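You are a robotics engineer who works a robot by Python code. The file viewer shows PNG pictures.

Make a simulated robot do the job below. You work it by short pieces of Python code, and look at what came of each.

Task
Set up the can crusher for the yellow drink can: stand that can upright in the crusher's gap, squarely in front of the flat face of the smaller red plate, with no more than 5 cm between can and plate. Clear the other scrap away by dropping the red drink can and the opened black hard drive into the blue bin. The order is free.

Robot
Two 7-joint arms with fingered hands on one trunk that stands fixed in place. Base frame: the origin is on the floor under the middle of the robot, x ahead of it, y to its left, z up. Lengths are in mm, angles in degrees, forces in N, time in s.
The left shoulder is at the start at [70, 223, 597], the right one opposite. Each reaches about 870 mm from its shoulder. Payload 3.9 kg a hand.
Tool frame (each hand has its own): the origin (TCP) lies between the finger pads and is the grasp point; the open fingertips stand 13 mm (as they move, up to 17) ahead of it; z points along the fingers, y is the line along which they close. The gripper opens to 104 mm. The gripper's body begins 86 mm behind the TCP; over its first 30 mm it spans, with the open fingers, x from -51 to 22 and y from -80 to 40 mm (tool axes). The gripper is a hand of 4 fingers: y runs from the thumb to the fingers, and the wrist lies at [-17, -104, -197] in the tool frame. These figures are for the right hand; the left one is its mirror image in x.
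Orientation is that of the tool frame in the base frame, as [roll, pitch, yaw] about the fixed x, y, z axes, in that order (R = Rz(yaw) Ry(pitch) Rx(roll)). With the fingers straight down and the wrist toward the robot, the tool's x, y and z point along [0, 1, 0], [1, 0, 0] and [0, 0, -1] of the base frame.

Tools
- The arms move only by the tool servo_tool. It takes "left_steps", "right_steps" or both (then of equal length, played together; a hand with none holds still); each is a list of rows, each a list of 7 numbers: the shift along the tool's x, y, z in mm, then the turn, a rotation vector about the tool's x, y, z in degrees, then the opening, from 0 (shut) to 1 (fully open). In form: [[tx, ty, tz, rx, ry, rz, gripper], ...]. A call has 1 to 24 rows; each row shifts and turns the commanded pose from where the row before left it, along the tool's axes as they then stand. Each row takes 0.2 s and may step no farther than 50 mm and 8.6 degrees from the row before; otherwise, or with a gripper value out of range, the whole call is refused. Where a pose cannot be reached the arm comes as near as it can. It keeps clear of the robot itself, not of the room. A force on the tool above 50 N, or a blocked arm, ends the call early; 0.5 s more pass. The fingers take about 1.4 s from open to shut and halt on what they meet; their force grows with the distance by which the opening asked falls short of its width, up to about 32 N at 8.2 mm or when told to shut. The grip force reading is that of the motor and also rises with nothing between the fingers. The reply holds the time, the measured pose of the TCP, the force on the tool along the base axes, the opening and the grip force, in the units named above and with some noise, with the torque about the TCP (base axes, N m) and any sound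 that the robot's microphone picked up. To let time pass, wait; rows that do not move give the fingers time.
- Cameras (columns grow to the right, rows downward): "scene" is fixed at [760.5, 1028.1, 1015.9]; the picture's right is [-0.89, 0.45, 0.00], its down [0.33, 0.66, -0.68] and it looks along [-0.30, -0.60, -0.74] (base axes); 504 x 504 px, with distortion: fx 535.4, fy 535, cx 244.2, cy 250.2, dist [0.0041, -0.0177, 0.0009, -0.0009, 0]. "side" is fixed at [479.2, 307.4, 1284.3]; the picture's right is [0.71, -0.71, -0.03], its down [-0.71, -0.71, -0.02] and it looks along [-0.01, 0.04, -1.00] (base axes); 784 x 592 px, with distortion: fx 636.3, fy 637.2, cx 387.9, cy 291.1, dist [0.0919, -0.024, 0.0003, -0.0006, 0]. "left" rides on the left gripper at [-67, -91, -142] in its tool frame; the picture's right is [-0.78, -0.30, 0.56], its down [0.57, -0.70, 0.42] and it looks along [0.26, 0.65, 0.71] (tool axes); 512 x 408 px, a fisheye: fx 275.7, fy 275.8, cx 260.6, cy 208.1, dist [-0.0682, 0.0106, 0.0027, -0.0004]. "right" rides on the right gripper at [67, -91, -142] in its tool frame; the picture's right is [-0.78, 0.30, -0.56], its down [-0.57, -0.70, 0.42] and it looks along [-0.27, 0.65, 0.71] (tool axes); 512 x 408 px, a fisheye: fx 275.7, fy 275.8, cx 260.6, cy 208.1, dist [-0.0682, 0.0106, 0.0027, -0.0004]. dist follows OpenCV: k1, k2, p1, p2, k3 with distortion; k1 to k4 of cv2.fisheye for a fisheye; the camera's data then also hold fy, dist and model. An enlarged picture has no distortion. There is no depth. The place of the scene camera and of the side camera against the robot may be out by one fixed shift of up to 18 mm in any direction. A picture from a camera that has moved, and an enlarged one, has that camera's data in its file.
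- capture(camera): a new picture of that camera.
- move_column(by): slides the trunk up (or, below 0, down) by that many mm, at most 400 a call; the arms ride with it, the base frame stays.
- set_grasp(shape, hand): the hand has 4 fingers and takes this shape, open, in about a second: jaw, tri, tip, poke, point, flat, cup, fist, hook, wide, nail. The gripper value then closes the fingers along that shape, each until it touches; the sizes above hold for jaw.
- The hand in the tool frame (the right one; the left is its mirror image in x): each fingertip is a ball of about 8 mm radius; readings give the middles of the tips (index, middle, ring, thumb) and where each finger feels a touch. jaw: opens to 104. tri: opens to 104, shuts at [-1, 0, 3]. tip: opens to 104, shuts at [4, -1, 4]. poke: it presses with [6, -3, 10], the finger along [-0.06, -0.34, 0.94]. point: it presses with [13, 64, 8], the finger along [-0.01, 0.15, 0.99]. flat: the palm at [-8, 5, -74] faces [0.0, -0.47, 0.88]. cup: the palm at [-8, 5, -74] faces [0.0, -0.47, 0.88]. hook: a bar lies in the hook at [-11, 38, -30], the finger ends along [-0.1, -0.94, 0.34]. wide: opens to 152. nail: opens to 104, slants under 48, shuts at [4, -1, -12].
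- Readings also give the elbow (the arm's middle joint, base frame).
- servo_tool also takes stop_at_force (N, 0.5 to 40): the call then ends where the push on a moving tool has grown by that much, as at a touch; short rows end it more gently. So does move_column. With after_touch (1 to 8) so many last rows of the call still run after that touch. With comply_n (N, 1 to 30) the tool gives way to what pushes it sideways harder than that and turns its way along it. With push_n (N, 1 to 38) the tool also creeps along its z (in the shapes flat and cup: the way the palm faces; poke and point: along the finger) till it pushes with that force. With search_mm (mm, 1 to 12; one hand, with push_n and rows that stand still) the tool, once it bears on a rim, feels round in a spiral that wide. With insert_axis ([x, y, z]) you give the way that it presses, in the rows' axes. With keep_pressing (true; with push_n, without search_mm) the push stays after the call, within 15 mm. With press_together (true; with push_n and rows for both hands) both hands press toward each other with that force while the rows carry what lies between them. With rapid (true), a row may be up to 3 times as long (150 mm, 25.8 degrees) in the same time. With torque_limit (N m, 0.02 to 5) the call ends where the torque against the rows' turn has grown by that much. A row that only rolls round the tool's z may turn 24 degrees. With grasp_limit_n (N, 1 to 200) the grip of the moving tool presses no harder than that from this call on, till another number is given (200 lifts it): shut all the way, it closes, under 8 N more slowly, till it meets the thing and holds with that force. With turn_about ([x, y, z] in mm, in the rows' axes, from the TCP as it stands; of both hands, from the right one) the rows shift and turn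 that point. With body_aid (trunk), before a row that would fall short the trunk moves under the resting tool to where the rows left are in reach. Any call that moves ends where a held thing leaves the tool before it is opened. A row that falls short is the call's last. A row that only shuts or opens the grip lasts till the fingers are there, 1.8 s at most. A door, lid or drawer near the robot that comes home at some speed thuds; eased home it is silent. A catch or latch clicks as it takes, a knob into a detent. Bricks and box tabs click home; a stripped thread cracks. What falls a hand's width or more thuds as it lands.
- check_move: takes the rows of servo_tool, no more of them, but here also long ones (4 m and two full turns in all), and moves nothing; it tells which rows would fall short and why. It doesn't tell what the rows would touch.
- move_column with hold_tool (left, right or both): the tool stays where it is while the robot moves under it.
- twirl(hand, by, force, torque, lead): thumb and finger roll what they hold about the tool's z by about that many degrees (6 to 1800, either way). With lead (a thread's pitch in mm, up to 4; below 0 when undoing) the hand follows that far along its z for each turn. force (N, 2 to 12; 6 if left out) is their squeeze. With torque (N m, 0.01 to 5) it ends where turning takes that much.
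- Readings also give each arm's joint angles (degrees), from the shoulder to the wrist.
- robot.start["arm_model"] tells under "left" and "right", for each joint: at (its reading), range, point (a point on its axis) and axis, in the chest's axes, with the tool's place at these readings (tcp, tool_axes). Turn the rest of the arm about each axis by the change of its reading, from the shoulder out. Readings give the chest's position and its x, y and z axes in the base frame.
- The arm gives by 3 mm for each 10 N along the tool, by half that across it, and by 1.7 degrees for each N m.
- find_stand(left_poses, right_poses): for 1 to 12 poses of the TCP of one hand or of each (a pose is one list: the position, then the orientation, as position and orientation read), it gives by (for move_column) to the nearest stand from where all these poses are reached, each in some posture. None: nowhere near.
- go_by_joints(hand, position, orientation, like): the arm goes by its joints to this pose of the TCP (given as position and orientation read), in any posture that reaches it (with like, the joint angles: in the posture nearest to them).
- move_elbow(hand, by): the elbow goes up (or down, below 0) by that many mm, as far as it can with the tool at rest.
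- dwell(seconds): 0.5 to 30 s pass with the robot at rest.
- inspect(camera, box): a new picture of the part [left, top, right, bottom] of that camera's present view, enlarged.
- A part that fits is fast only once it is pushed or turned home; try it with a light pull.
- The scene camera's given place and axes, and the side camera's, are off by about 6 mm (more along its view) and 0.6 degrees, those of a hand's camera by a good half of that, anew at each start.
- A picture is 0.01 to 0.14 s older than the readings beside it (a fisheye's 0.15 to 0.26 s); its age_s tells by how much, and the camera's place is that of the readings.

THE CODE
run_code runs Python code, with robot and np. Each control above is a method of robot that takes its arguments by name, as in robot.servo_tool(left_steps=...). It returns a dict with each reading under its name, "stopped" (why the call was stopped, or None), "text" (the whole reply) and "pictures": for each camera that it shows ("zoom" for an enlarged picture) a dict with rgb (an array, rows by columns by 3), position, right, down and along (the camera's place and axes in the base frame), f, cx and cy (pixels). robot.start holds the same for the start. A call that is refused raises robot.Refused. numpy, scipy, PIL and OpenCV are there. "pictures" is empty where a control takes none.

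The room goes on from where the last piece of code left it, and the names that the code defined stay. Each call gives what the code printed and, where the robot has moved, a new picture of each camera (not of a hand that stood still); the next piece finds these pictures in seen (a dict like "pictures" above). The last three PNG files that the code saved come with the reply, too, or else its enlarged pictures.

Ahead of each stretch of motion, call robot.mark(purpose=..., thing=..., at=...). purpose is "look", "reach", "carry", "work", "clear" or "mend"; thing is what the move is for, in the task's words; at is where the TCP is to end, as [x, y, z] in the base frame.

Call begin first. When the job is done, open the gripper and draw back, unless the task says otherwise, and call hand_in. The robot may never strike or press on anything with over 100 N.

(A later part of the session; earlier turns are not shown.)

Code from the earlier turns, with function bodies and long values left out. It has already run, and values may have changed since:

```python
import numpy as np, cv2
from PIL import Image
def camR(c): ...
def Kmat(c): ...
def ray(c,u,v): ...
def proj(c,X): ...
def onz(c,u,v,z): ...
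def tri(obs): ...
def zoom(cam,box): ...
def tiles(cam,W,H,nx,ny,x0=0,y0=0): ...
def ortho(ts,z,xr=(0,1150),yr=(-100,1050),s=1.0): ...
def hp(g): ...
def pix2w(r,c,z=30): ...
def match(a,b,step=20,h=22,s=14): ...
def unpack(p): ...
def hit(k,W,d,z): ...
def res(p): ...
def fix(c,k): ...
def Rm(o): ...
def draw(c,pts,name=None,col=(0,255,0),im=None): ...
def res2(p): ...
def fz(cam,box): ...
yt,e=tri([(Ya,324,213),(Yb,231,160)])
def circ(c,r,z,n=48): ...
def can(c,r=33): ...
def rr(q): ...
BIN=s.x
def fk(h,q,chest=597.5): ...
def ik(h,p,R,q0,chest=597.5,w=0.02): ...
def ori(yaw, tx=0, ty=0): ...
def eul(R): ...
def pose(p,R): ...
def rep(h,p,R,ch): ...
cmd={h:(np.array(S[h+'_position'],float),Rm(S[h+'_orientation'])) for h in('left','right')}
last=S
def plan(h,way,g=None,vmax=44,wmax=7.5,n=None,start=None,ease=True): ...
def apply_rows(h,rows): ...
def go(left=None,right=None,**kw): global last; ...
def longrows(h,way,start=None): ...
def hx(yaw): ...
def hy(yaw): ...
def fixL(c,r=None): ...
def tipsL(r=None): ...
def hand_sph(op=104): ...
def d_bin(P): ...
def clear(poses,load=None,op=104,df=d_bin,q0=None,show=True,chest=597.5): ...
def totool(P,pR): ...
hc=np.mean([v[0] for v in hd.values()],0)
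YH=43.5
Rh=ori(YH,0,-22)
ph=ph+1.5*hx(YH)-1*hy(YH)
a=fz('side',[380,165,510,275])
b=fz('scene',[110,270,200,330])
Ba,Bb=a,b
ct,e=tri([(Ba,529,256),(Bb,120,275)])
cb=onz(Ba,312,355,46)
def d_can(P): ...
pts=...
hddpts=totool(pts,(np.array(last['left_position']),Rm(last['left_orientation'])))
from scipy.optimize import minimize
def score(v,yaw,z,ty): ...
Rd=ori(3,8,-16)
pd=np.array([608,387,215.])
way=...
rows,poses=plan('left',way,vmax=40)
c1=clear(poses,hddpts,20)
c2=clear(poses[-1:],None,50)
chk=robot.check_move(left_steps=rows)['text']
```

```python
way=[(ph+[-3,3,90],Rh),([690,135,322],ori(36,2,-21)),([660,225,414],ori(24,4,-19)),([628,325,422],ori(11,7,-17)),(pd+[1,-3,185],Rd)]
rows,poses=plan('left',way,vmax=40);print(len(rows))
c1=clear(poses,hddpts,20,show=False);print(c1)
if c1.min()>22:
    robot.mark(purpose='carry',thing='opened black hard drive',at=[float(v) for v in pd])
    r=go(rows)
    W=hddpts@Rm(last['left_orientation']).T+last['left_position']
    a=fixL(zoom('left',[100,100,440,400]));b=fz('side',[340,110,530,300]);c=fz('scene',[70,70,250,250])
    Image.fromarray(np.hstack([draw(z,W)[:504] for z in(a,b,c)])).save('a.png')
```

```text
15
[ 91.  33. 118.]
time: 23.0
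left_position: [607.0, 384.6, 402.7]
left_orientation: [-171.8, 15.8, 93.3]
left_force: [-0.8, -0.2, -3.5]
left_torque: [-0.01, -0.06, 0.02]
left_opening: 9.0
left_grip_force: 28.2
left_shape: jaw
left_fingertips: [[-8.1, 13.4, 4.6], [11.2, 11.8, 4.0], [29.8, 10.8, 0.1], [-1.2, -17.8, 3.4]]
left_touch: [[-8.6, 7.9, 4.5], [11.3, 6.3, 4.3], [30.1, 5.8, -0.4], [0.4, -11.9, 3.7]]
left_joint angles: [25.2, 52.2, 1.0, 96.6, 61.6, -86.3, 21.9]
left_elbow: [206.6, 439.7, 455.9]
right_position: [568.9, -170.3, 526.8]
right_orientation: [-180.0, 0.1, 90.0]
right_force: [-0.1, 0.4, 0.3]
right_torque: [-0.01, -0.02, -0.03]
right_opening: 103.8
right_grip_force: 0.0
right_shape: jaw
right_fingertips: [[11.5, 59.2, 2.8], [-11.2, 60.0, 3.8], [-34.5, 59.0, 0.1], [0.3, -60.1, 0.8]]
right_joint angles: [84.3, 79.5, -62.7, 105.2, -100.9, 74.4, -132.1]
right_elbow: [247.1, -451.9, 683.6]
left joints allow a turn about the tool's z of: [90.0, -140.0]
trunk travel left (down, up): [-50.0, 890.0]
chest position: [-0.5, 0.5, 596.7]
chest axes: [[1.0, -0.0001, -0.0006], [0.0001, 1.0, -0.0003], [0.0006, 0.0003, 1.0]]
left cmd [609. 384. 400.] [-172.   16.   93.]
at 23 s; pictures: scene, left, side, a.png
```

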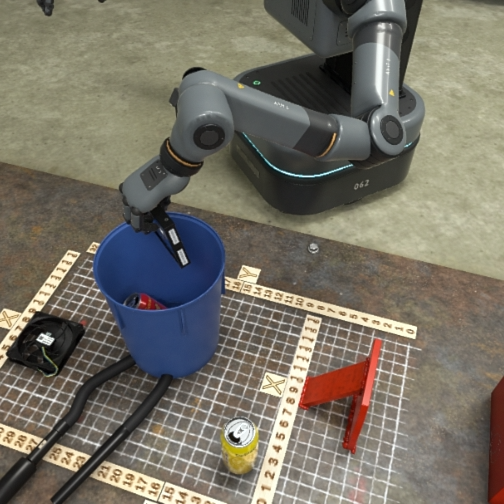

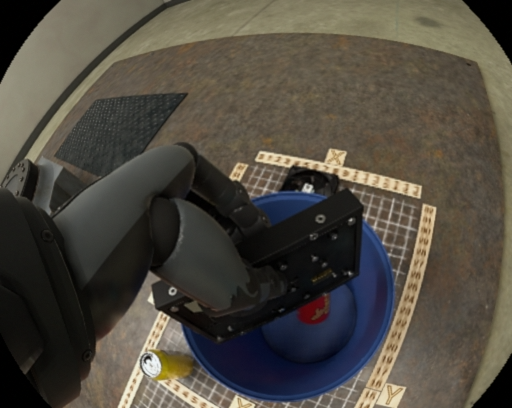

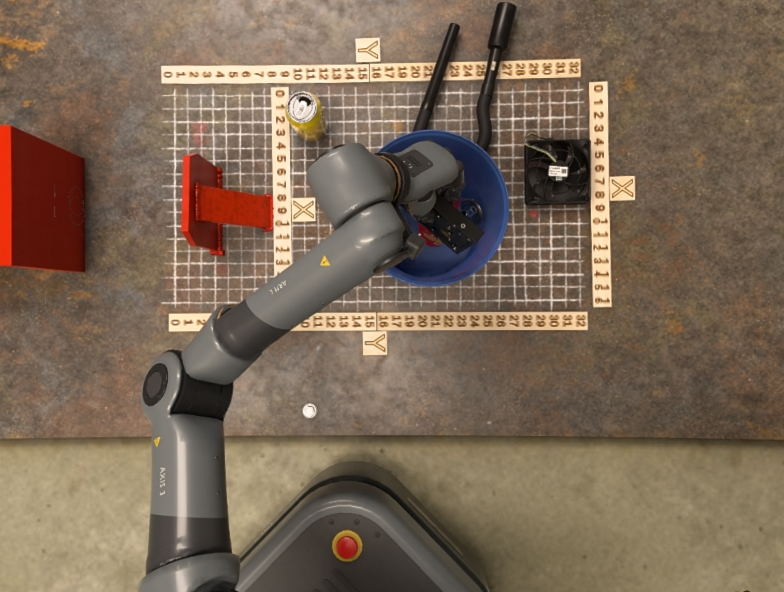

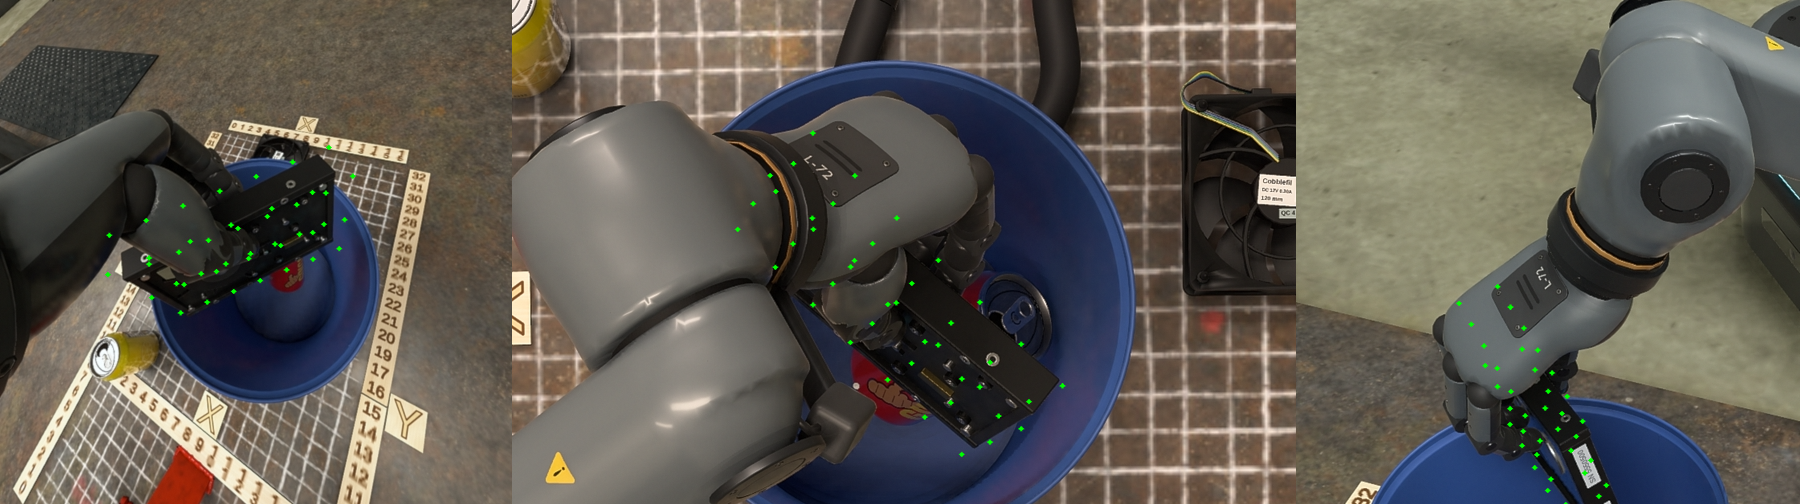

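```python
rows,poses=plan('left',[(pd+[1,0,0],Rd)],vmax=36)
r=go(rows)
f=np.array(r['left_force'])
if not r['stopped'] and np.linalg.norm(f-[0,0,-3.5])<3:
    robot.mark(purpose='clear',thing='opened black hard drive',at=[float(v) for v in pd])
    r=go([[0,0,0,0,0,0,0.55]])
```

```text
time: 24.8
left_position: [606.2, 386.7, 215.1]
left_orientation: [-171.9, 16.0, 93.1]
left_force: [-0.3, -0.1, -3.6]
left_torque: [0.0, -0.02, 0.01]
left_opening: 9.0
left_grip_force: 28.1
left_shape: jaw
left_fingertips: [[-8.1, 13.4, 4.6], [11.2, 11.8, 4.0], [29.8, 10.8, 0.1], [-1.2, -17.8, 3.4]]
left_touch: [[-7.9, 8.2, 4.9], [11.2, 7.3, 3.7], [30.3, 4.4, -0.1], [-0.2, -11.9, 2.9]]
left_joint angles: [16.5, 42.7, -6.5, 84.6, 53.9, -66.2, 11.8]
left_elbow: [182.0, 410.9, 401.3]
right_position: [568.9, -170.3, 526.8]
right_orientation: [-180.0, 0.1, 90.0]
right_force: [0.0, -0.1, -0.4]
right_torque: [0.02, 0.04, -0.01]
right_opening: 103.8
right_grip_force: 0.0
right_shape: jaw
right_fingertips: [[11.5, 59.2, 2.8], [-11.2, 60.0, 3.8], [-34.5, 59.0, 0.1], [0.3, -60.1, 0.8]]
right_joint angles: [84.3, 79.5, -62.7, 105.2, -100.9, 74.3, -132.1]
right_elbow: [247.1, -451.9, 683.6]
left joints allow a turn about the tool's z of: [60.0, -120.0]
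trunk travel left (down, up): [-50.0, 890.0]
chest position: [-0.4, 0.5, 596.7]
chest axes: [[1.0, 0.0, -0.0007], [0.0, 1.0, -0.0004], [0.0007, 0.0004, 1.0]]
left cmd [609. 387. 215.] [-172.   16.   93.]
time: 26.9
left_position: [607.2, 386.7, 216.0]
left_orientation: [-171.9, 15.8, 93.2]
left_force: [0.1, -0.4, 0.1]
left_mean force: [0.06, -0.04, -1.1]
left_torque: [0.0, 0.02, 0.01]
left_opening: 55.1
left_grip_force: 0.0
left_shape: jaw
left_fingertips: [[-9.8, 35.9, 4.4], [11.5, 35.9, 4.3], [33.1, 36.4, 0.2], [0.1, -38.0, 2.2]]
left_joint angles: [16.5, 42.7, -6.6, 84.6, 53.8, -66.2, 11.9]
left_elbow: [182.0, 410.9, 401.3]
right_position: [568.7, -170.4, 526.9]
right_orientation: [-180.0, 0.1, 90.0]
right_force: [-0.2, 0.4, 1.3]
right_mean force: [-0.22, 0.09, 0.12]
right_torque: [-0.04, 0.01, 0.02]
right_opening: 103.8
right_grip_force: 0.0
right_shape: jaw
right_fingertips: [[11.5, 59.2, 2.8], [-11.2, 60.0, 3.8], [-34.5, 59.0, 0.1], [0.3, -60.1, 0.8]]
right_joint angles: [84.3, 79.5, -62.7, 105.2, -100.9, 74.3, -132.1]
right_elbow: [247.1, -451.9, 683.6]
left joints allow a turn about the tool's z of: [60.0, -120.0]
trunk travel left (down, up): [-50.0, 890.0]
chest position: [-0.7, 0.3, 596.7]
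chest axes: [[1.0, 0.0, -0.0002], [0.0, 1.0, 0.0], [0.0002, 0.0, 1.0]]
left cmd [609. 387. 215.] [-172.   16.   93.]
at 27 s; pictures: scene, left, side
```

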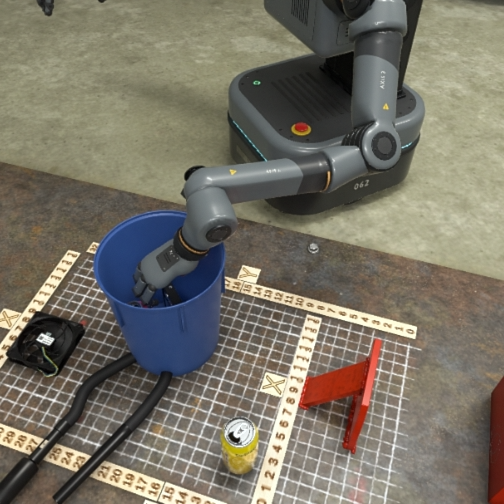

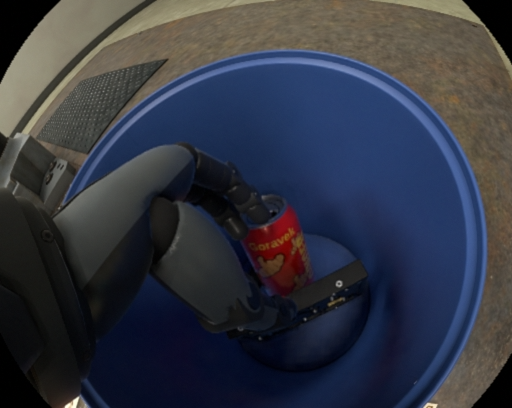

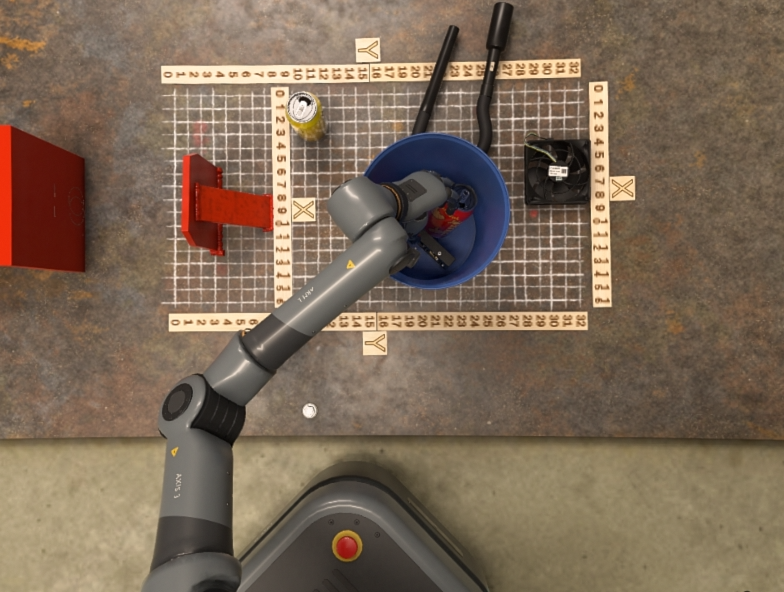

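```python
Qa=fz('side',[160,140,280,270]);Qb=fz('side',[340,115,525,305])
n_=np.array([-0.706,0.708,0]);l_=np.array([0.708,0.706,0]);F0=np.array([346.5,717.,0])
def platepts():
    return np.array([F0+a*l_+b*n_+[0,0,z] for a in(-84,0,84) for b in(0,-11) for z in(25,150)])
Image.fromarray(np.hstack([draw(Qa,platepts()),draw(Qb,circ(BIN,BIN[3],BIN[2]))])).save('a.png')
Qc=fz('scene',[300,325,440,465]);draw(Qc,platepts(),'b.png')
for ch,yaw,tx,ty in[(552,60,-3,-12),(552,64,-4,-16),(552,68,-4,-20),(597,78,-6,-30)]:
    print(ch,yaw,tx,ty,rep('left',[600,694,114],ori(yaw,tx,ty),ch))
    print('   place',rep('left',[305,758,114],ori(55,tx,ty),ch))
```

```text
552 60 -3 -12 [ 31.  42.   1.  32.  18. -36.  48.] e=0.1,0.0 elbow=[242. 399. 390.] wrist=[494. 623. 297.]
   place [-13.  31.  45.  78.  37. -51.   9.] e=0.0,0.0 elbow=[ 22. 391. 319.] wrist=[193. 696. 297.]
552 64 -4 -16 [ 28.  39.   7.  35.  12. -36.  54.] e=0.0,0.0 elbow=[233. 395. 377.] wrist=[487. 618. 291.]
   place [-13.  31.  47.  77.  42. -50.   6.] e=0.0,0.0 elbow=[ 23. 389. 317.] wrist=[181. 701. 291.]
552 68 -4 -20 [ 27.  38.  11.  37.   8. -35.  59.] e=0.0,0.0 elbow=[228. 391. 369.] wrist=[481. 615. 286.]
   place [-13.  31.  49.  76.  47. -50.   3.] e=0.0,0.0 elbow=[ 24. 390. 318.] wrist=[171. 708. 286.]
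597 78 -6 -30 [ 31.  37.  -4.  17. -11. -16. 103.] e=0.3,0.0 elbow=[246. 378. 418.] wrist=[469. 594. 266.]
   place [ -9.  32.  54.  62.  63. -46. -12.] e=0.0,0.0 elbow=[ 43. 395. 364.] wrist=[146. 717. 265.]
at 27 s; pictures: a.png, b.png
```

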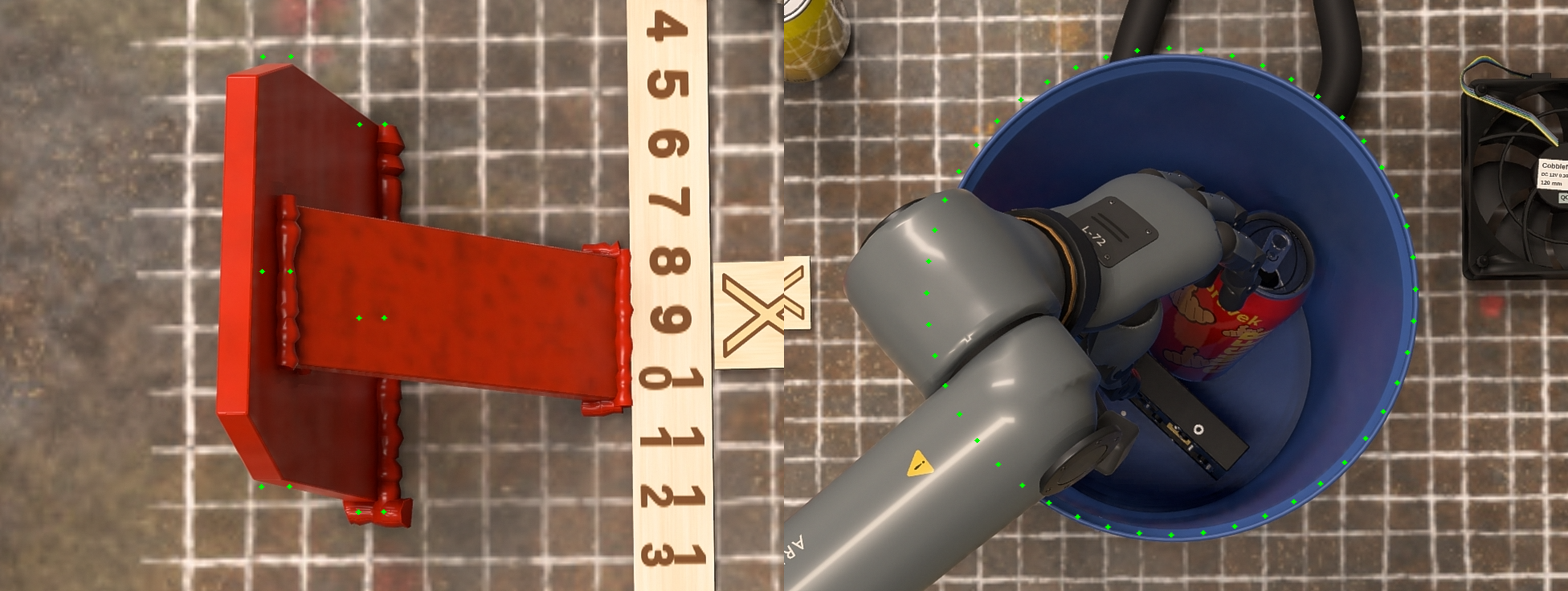

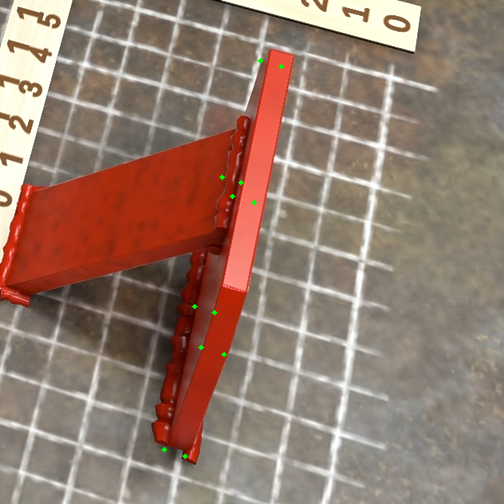

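```python
BIN[:2]=[613,390]
YY=62;TX=-3;TY=-14
Ry=ori(YY,TX,TY)
py=np.array([yt[0],yt[1],114.])+1*hx(YY)+0.5*hy(YY)
way=[(pd+[0,0,105],Rd),([606,440,372],ori(18,5,-16)),([602,560,358],ori(42,1,-15)),(py+[0,-18,165],ori(58,-2,-14)),(py+[0,0,88],Ry)]
rows,poses=plan('left',way,g=1.0);print(len(rows))
# keep the fingers narrow till they are out of the bin
for i,rw in enumerate(rows): rw[6]=float(np.interp(i,[2,9],[0.55,1.0]))
print(clear(poses[:4],None,60));print(clear(poses[4:],None,104))
print(robot.check_move(left_steps=rows)['text'])
```

```text
15
[609. 387. 236.] hand 35(11) load 999 forearm 80 [ 17.  44.  -6.  86.  55. -68.  13.] 0.0 [181. 415. 407.]
[609. 387. 279.] hand 41(8) load 999 forearm 119 [ 18.  46.  -4.  90.  56. -73.  15.] 0.0 [183. 424. 417.]
[608. 387. 322.] hand 58(5) load 999 forearm 155 [ 20.  48.  -2.  93.  58. -78.  18.] 0.0 [188. 431. 429.]
[607. 406. 355.] hand 59(2) load 999 forearm 182 [ 19.  50.   2.  96.  56. -80.  23.] 0.0 [184. 438. 436.]
[ 35. 999.  80.]
[606. 430. 370.] hand 49(2) load 999 forearm 196 [ 18.  51.   4.  97.  53. -80.  29.] 0.0 [178. 442. 436.]
[605. 459. 371.] hand 49(2) load 999 forearm 200 [ 16.  51.   6.  97.  49. -79.  33.] 0.0 [171. 444. 435.]
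[604. 491. 369.] hand 59(1) load 999 forearm 202 [ 15.  51.   7.  95.  45. -77.  38.] 0.0 [165. 446. 434.]
[603. 526. 364.] hand 58(12) load 999 forearm 203 [ 14.  51.   8.  93.  40. -75.  42.] 0.0 [162. 447. 435.]
[602. 566. 357.] hand 56(12) load 999 forearm 201 [ 14.  52.   9.  88.  36. -73.  45.] 0.0 [162. 448. 436.]
[601. 606. 341.] hand 63(12) load 999 forearm 195 [ 15.  52.   8.  82.  33. -69.  47.] 0.0 [166. 448. 438.]
[600. 642. 318.] hand 81(12) load 999 forearm 184 [ 17.  51.   7.  74.  31. -64.  48.] 0.0 [173. 446. 439.]
[599. 672. 288.] hand 104(12) load 999 forearm 167 [ 19.  51.   5.  66.  27. -59.  50.] 0.0 [183. 441. 439.]
[599. 688. 248.] hand 104(20) load 999 forearm 142 [ 21.  48.   3.  57.  24. -52.  52.] 0.0 [194. 432. 434.]
[599. 694. 217.] hand 84(20) load 999 forearm 122 [ 23.  47.   1.  50.  22. -47.  54.] 0.0 [205. 424. 432.]
[599. 695. 202.] hand 75(20) load 999 forearm 114 [ 24.  46.   0.  47.  21. -44.  55.] 0.0 [210. 419. 430.]
[ 49. 999. 114.]
every row is in reach
left fingertips at the last pose, as now bent (base frame): [[624.0, 723.0, 204.0], [606.0, 732.0, 199.0], [586.0, 742.0, 197.0], [582.0, 662.0, 199.0]]
at 27 s; pictures: scene, side
```

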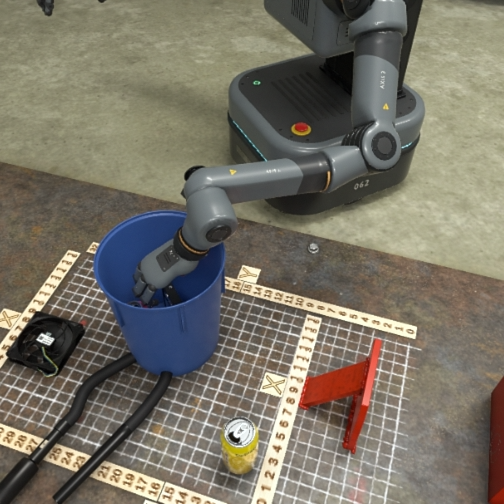

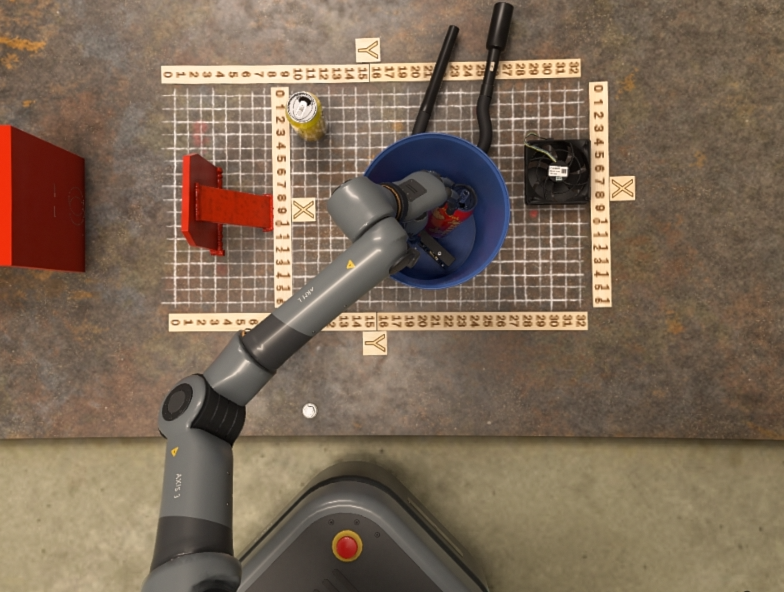

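```python
robot.mark(purpose='reach',thing='yellow drink can',at=[float(v) for v in py])
r=go(rows)
a=fixL(zoom('left',[190,180,380,380]));b=fz('side',[250,50,360,170]);c=fz('scene',[185,360,305,490])
ims=[draw(z,tipsL(),col=(255,0,255),im=draw(z,can(yt)))[:504] for z in(a,b,c)]
Image.fromarray(np.hstack(ims)).save('a.png');Ka,Kb,Kc=a,b,c
```

```text
time: 30.4
left_position: [599.4, 696.5, 202.7]
left_orientation: [176.8, 14.0, 151.7]
left_force: [1.1, -0.9, 0.1]
left_torque: [0.0, -0.03, 0.01]
left_opening: 96.3
left_grip_force: 0.0
left_shape: jaw
left_fingertips: [[-12.4, 59.4, 2.7], [11.1, 60.0, 3.9], [35.4, 59.6, 0.5], [0.2, -59.7, 0.7]]
left_joint angles: [24.5, 45.5, 1.2, 46.6, 20.9, -44.5, 53.4]
left_elbow: [210.6, 418.4, 429.2]
right_position: [568.7, -170.4, 527.0]
right_orientation: [-180.0, 0.1, 90.0]
right_force: [0.0, 0.7, -0.3]
right_torque: [-0.01, 0.04, -0.01]
right_opening: 103.8
right_grip_force: 0.1
right_shape: jaw
right_fingertips: [[11.5, 59.2, 2.8], [-11.2, 60.0, 3.8], [-34.5, 59.0, 0.1], [0.3, -60.1, 0.8]]
right_joint angles: [84.3, 79.5, -62.7, 105.2, -100.9, 74.4, -132.1]
right_elbow: [247.1, -451.9, 683.6]
left joints allow a turn about the tool's z of: [30.0, -30.0]
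trunk travel left (down, up): [-50.0, 890.0]
chest position: [-0.7, 0.3, 596.8]
chest axes: [[1.0, 0.0, -0.0001], [0.0, 1.0, 0.0], [0.0001, 0.0, 1.0]]
left cmd [599.2 695.  202. ] [177.  14. 152.]
at 31 s; pictures: scene, left, side, a.png
```

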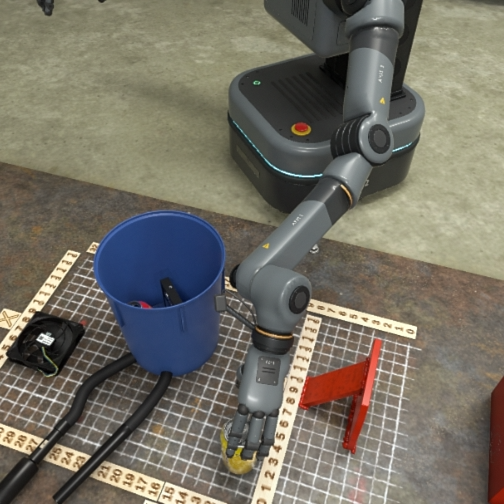

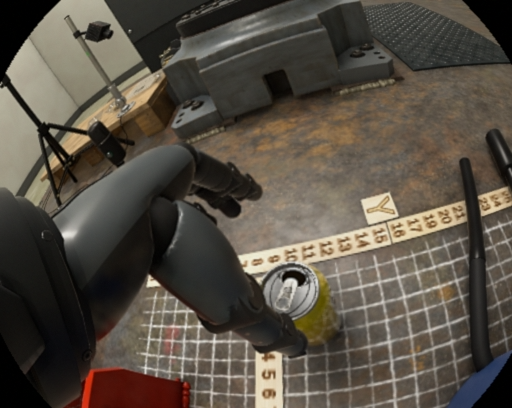

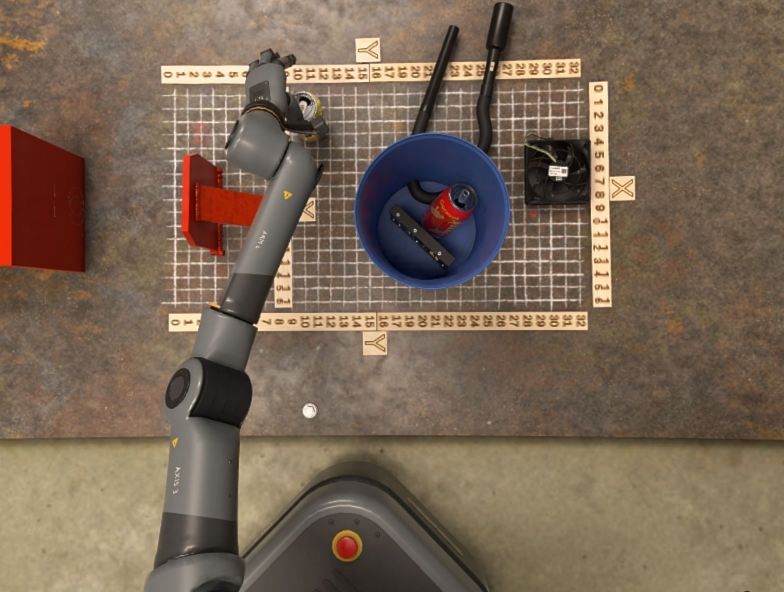

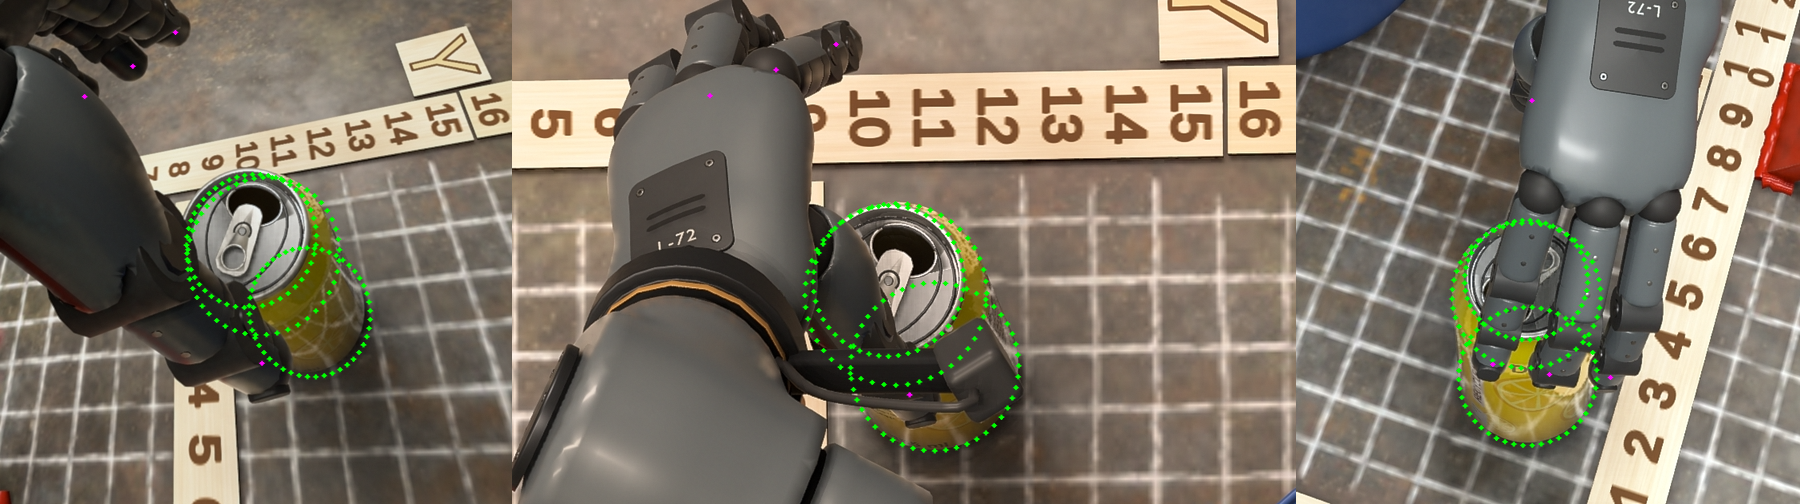

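```python
r=robot.move_column(by=-45);last=r
print(r['stopped'],r['left_position'],r['left_orientation'],r['left_force'],r['chest position'])
dz=r['chest position'][2]-596.8
for h in cmd: cmd[h]=(cmd[h][0]+[0,0,-45],cmd[h][1])
if not r['stopped'] and np.linalg.norm(np.array(r['left_position'])-cmd['left'][0])<5:
    py=py-2*hx(YY)+0.7*hy(YY)
    rows,poses=plan('left',[(py,Ry)],vmax=20)
    chk=robot.check_move(left_steps=rows)['text'];print(chk)
    if 'every row' in chk:
        r=go(rows)
        if not r['stopped'] and np.linalg.norm(r['left_force'])<4 and np.linalg.norm(np.array(r['left_position'])-py)<4:
            r=go([[0,0,0,0,0,0,0.0]],grasp_limit_n=10)
a=fixL(zoom('left',[180,170,360,350]));b=fz('side',[260,60,350,160]);c=fz('scene',[195,395,285,490])
ims=[draw(z,tipsL(),col=(255,0,255),im=draw(z,can(yt)))[:504] for z in(a,b,c)]
Image.fromarray(np.hstack(ims)).save('a.png');Ka,Kb,Kc=a,b,c
```

```text
None [598.4, 696.6, 158.0] [176.8, 13.9, 151.7] [0.4, 0.2, -1.2] [-1.2, -0.3, 551.9]
every row is in reach
left fingertips at the last pose, as now bent (base frame): [[639.0, 743.0, 118.0], [620.0, 754.0, 112.0], [599.0, 765.0, 109.0], [574.0, 643.0, 111.0]]
time: 35.3
left_position: [601.2, 696.0, 115.9]
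left_orientation: [176.8, 14.0, 151.7]
left_force: [0.5, 0.2, -0.2]
left_torque: [-0.01, 0.02, -0.02]
left_opening: 96.3
left_grip_force: 0.1
left_shape: jaw
left_fingertips: [[-12.4, 59.4, 2.7], [11.1, 60.0, 3.9], [35.4, 59.6, 0.5], [0.2, -59.7, 0.7]]
left_joint angles: [30.2, 43.3, -3.9, 32.3, 22.0, -34.9, 52.8]
left_elbow: [237.1, 403.8, 393.6]
right_position: [567.5, -170.1, 482.8]
right_orientation: [-180.0, 0.1, 90.0]
right_force: [0.2, -0.5, 0.3]
right_torque: [0.0, -0.02, 0.02]
right_opening: 103.8
right_grip_force: 0.1
right_shape: jaw
right_fingertips: [[11.5, 59.2, 2.8], [-11.2, 60.0, 3.8], [-34.5, 59.0, 0.1], [0.3, -60.1, 0.8]]
right_joint angles: [84.3, 79.5, -62.9, 105.3, -101.0, 74.2, -132.0]
right_elbow: [251.2, -449.3, 641.5]
left joints allow a turn about the tool's z of: [20.0, -20.0]
trunk travel left (down, up): [-5.0, 935.0]
chest position: [-1.2, -0.3, 551.8]
chest axes: [[1.0, 0.0, -0.0002], [0.0, 1.0, -0.0001], [0.0002, 0.0001, 1.0]]
left cmd [601.2 694.7 114. ] [177.  14. 152.]
time: 37.2
left_position: [601.3, 695.9, 115.9]
left_orientation: [176.8, 13.9, 151.7]
left_force: [-0.2, 0.3, 0.2]
left_mean force: [-0.01, 0.16, -0.08]
left_torque: [-0.01, 0.01, 0.03]
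left_opening: 60.9
left_grip_force: 10.2
left_shape: jaw
left_fingertips: [[-9.6, 40.2, 3.8], [10.6, 41.3, 4.0], [32.6, 36.6, 1.3], [0.4, -35.8, 2.4]]
left_touch: [[-8.6, 34.3, 2.7], [7.8, 36.0, 4.0], -, [-0.1, -29.2, 3.8]]
left_joint angles: [30.2, 43.3, -3.9, 32.4, 21.9, -34.9, 52.9]
left_elbow: [237.1, 403.8, 393.6]
right_position: [567.5, -170.0, 482.8]
right_orientation: [-180.0, 0.1, 90.0]
right_force: [0.4, 0.7, -0.2]
right_mean force: [0.11, 0.0, -0.12]
right_torque: [-0.03, -0.05, 0.0]
right_opening: 103.8
right_grip_force: 0.0
right_shape: jaw
right_fingertips: [[11.5, 59.2, 2.8], [-11.2, 60.0, 3.8], [-34.5, 59.0, 0.1], [0.3, -60.1, 0.8]]
right_joint angles: [84.3, 79.5, -62.9, 105.3, -101.0, 74.2, -132.0]
right_elbow: [251.2, -449.3, 641.5]
left joints allow a turn about the tool's z of: [20.0, -20.0]
trunk travel left (down, up): [-5.0, 935.0]
chest position: [-1.2, -0.4, 551.8]
chest axes: [[1.0, 0.0, -0.0002], [0.0, 1.0, -0.0001], [0.0002, 0.0001, 1.0]]
left cmd [601.2 694.7 114. ] [177.  14. 152.]
at 37 s; pictures: scene, right, left, side, a.png
```

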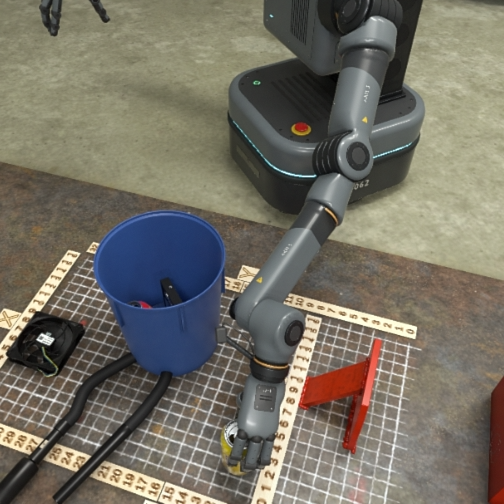

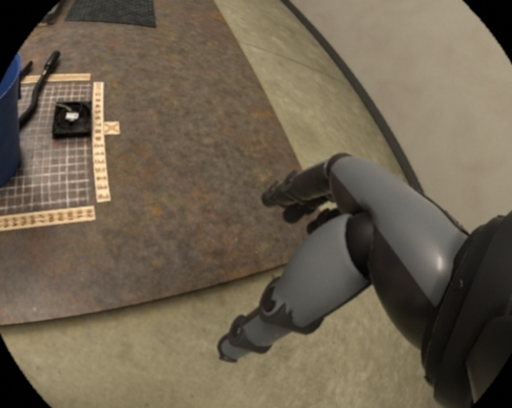

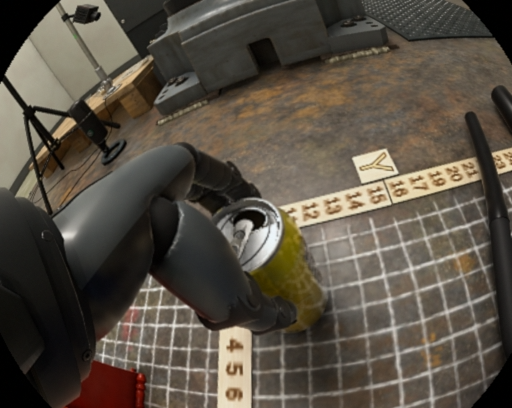

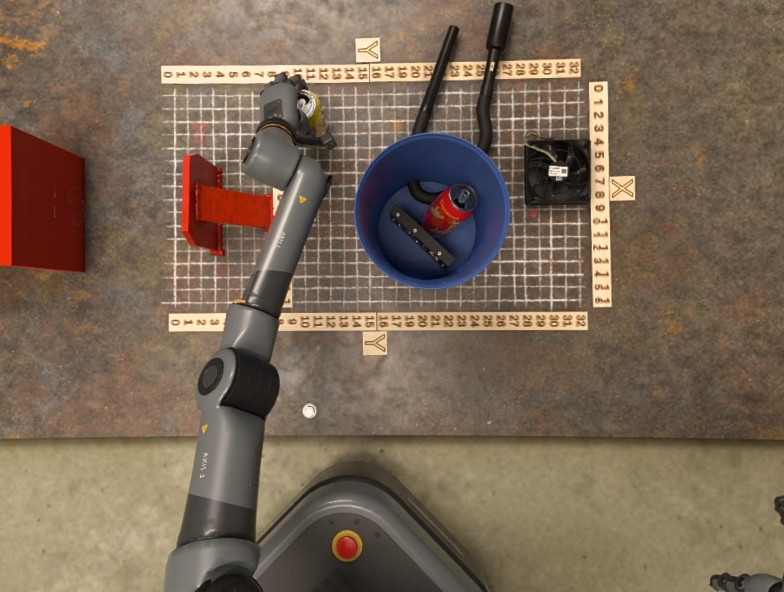

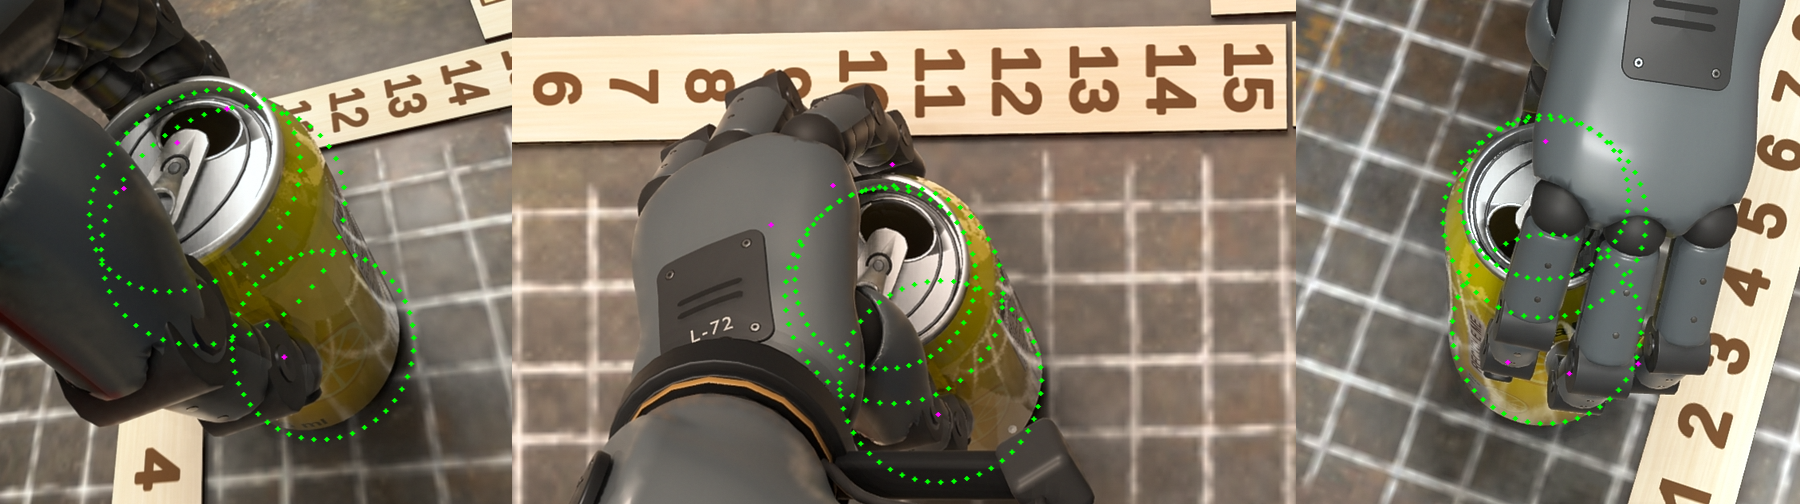

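```python
def d_box(P,lo,hi):
    Q=np.c_[(P-F0)@l_,(P-F0)@n_,P[:,2]];return np.linalg.norm(np.maximum(np.maximum(np.array(lo)-Q,Q-np.array(hi)),0),axis=1)
def d_pl(P): return np.minimum(np.minimum(d_box(P,[-86,-13,0],[86,0,197]),d_box(P,[-40,-80,0],[40,-12,170])),d_box(P,[-130,246,0],[110,600,275]))
pm,Rmz=np.array(last['left_position']),Rm(last['left_orientation'])
ycen=np.array([yt[0],yt[1],0])+3.5*hy(YY)
ypts=totool(np.vstack([circ(ycen,33,z,24) for z in(25,60,100,145)]),(pm,Rmz))
yoff=Rmz.T@(ycen+[0,0,pm[2]]-pm);print(yoff)
YP=54;Rp=ori(YP,TX,TY)
tgt=F0+55*n_
pp=np.array([tgt[0],tgt[1],114.])-(Rp@yoff)*[1,1,0];print(tgt,pp)
way=[(py+[-3,-2,70],Ry),([545,700,262],ori(60,TX,TY)),([440,725,322],ori(57,TX,TY)),([345,755,326],ori(55,TX,TY)),(pp+14*n_+[0,0,150],Rp),(pp+8*n_+[0,0,80],Rp),(pp+[0,0,14],Rp)]
rows,poses=plan('left',way,vmax=40);print(len(rows))
print(clear(poses,ypts,62,df=d_pl,chest=552));print(clear(poses,ypts,62,chest=552,show=False));print(clear([(pp,Rp)],None,100,df=d_pl,chest=552))
print(robot.check_move(left_steps=rows+longrows('left',[(pp,Rp)],start=poses[-1]))['text'])
```

```text
[ 0.47146062  1.20859617 -0.0492859 ]
[307.67 755.94   0.  ] [307.35419735 754.68077272 114.        ]
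17
[601. 694. 134.] hand 91(18) load 137 forearm 116 [ 27.  44.  -2.  40.  21. -40.  55.] 0.0 [221. 412. 386.]
[599. 693. 173.] hand 119(17) load 135 forearm 150 [ 23.  47.   1.  51.  21. -47.  55.] 0.0 [203. 424. 385.]
[589. 694. 210.] hand 137(12) load 125 forearm 172 [ 19.  49.   4.  60.  23. -54.  55.] 0.0 [184. 437. 387.]
[566. 697. 241.] hand 126(12) load 102 forearm 179 [ 13.  52.   9.  69.  26. -59.  53.] 0.0 [156. 449. 389.]
[538. 701. 269.] hand 118(2) load 75 forearm 189 [  7.  54.  14.  77.  29. -62.  51.] 0.0 [128. 459. 391.]
[508. 708. 293.] hand 109(2) load 56 forearm 203 [  1.  55.  20.  83.  33. -65.  49.] 0.0 [102. 466. 395.]
[474. 716. 312.] hand 107(2) load 51 forearm 216 [ -5.  55.  27.  88.  36. -68.  45.] 0.0 [ 77. 469. 397.]
[438. 726. 322.] hand 107(2) load 36 forearm 227 [-10.  54.  34.  92.  40. -69.  41.] 0.0 [ 51. 468. 397.]
[401. 737. 324.] hand 109(2) load 36 forearm 235 [-15.  53.  40.  94.  43. -69.  36.] 0.0 [ 28. 465. 395.]
[363. 750. 326.] hand 115(12) load 38 forearm 227 [-20.  51.  45.  95.  47. -69.  31.] 0.0 [  7. 460. 395.]
[327. 759. 318.] hand 112(12) load 32 forearm 210 [-23.  49.  50.  95.  49. -69.  26.] 0.0 [-13. 452. 391.]
[304. 763. 287.] hand 93(12) load 31 forearm 180 [-25.  45.  50.  95.  50. -66.  22.] 0.0 [-26. 440. 382.]
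[298. 764. 249.] hand 67(12) load 36 forearm 150 [-25.  43.  48.  92.  49. -61.  20.] 0.0 [-27. 430. 371.]
[301. 762. 210.] hand 47(12) load 32 forearm 126 [-24.  40.  45.  89.  48. -57.  18.] 0.0 [-23. 422. 360.]
[303. 759. 171.] hand 42(12) load 28 forearm 107 [-22.  38.  43.  86.  46. -53.  17.] 0.0 [-16. 414. 349.]
[306. 756. 142.] hand 38(12) load 24 forearm 99 [-20.  37.  41.  82.  45. -49.  15.] 0.0 [ -9. 410. 342.]
[307. 755. 128.] hand 36(12) load 22 forearm 97 [-20.  36.  40.  80.  45. -48.  14.] 0.0 [ -5. 407. 339.]
[36. 22. 97.]
[ 43. 156.  85.]
[307. 755. 114.] hand 33(12) load 999 forearm 89 [-28.  48.  26.  79.  53. -35.  26.] 0.0 [-31. 440. 385.]
[ 33. 999.  89.]
every row is in reach
left fingertips at the last pose, as now bent (base frame): [[339.0, 783.0, 116.0], [323.0, 795.0, 111.0], [303.0, 805.0, 108.0], [287.0, 726.0, 111.0]]
at 37 s; pictures: scene, side
```

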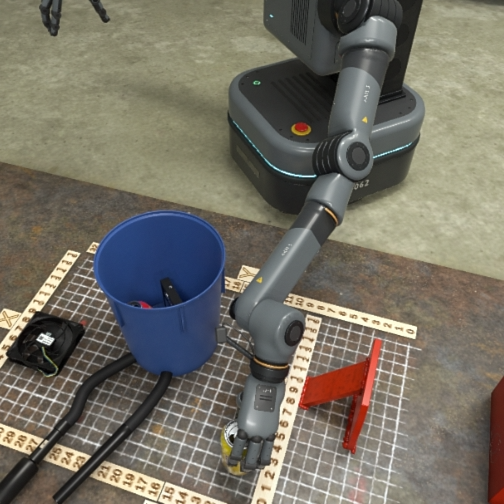

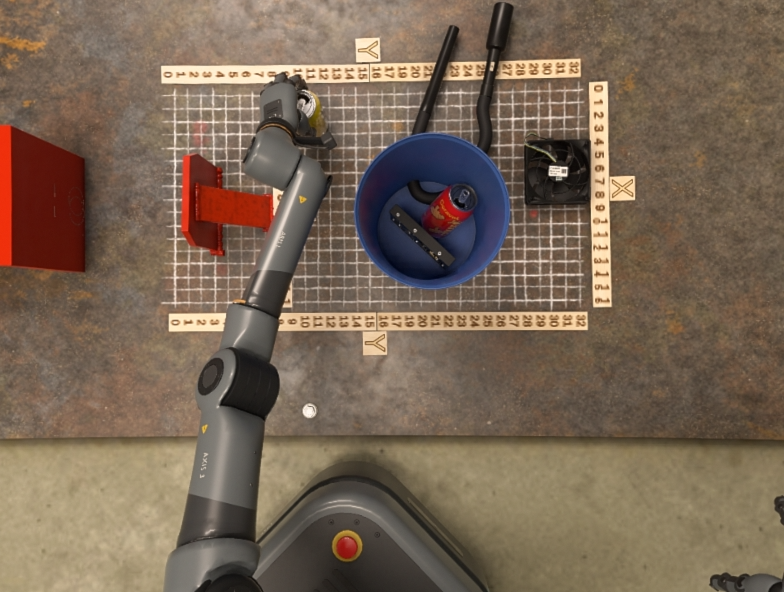

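```python
robot.mark(purpose='carry',thing='yellow drink can',at=[float(v) for v in pp])
r=go(rows)
pm,Rmz=np.array(last['left_position']),Rm(last['left_orientation'])
cc=pm+Rmz@yoff;lift=pm[2]-115.9
cm=can(np.array([cc[0],cc[1],145.4]))+[0,0,lift]
a=fixL(zoom('left',[180,170,360,350]));b=fz('side',[110,130,250,270]);c=fz('scene',[340,340,470,480])
ims=[draw(z,platepts(),col=(255,0,255),im=draw(z,cm))[:504] for z in(a,b,c)]
Image.fromarray(np.hstack(ims)).save('a.png');Ka,Kb,Kc=a,b,c
print(cc,lift)
```

```text
time: 41.1
left_position: [307.5, 755.6, 129.1]
left_orientation: [177.1, 13.8, 143.9]
left_force: [0.1, 0.0, -0.1]
left_torque: [0.02, 0.02, 0.04]
left_opening: 58.8
left_grip_force: 9.6
left_shape: jaw
left_fingertips: [[-10.3, 38.7, 4.1], [11.4, 39.7, 4.5], [32.5, 34.1, 1.4], [0.0, -35.4, 2.3]]
left_touch: [[-8.9, 33.7, 3.9], [9.3, 34.9, 3.9], -, [0.7, -29.4, 3.9]]
left_joint angles: [-20.5, 37.7, 38.5, 80.1, 45.9, -47.1, 15.2]
left_elbow: [-8.8, 414.3, 344.2]
right_position: [567.5, -170.1, 482.8]
right_orientation: [-180.0, 0.1, 90.0]
right_force: [-0.1, -0.5, 0.6]
right_torque: [0.0, -0.02, -0.01]
right_opening: 103.8
right_grip_force: 0.1
right_shape: jaw
right_fingertips: [[11.5, 59.2, 2.8], [-11.2, 60.0, 3.8], [-34.5, 59.0, 0.1], [0.3, -60.1, 0.8]]
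right_joint angles: [84.3, 79.5, -62.9, 105.2, -100.9, 74.2, -132.0]
right_elbow: [249.8, -451.2, 637.6]
left joints allow a turn about the tool's z of: [60.0, -120.0]
trunk travel left (down, up): [-5.0, 935.0]
chest position: [1.3, 1.3, 553.1]
chest axes: [[1.0, -0.0001, -0.0001], [0.0001, 1.0, 0.0], [0.0001, 0.0, 1.0]]
left cmd [307.4 754.7 128. ] [177.  14. 144.]
[307.81850816 756.85854425 129.0947242 ] 13.199999999999989
at 41 s; pictures: scene, left, side, a.png
```

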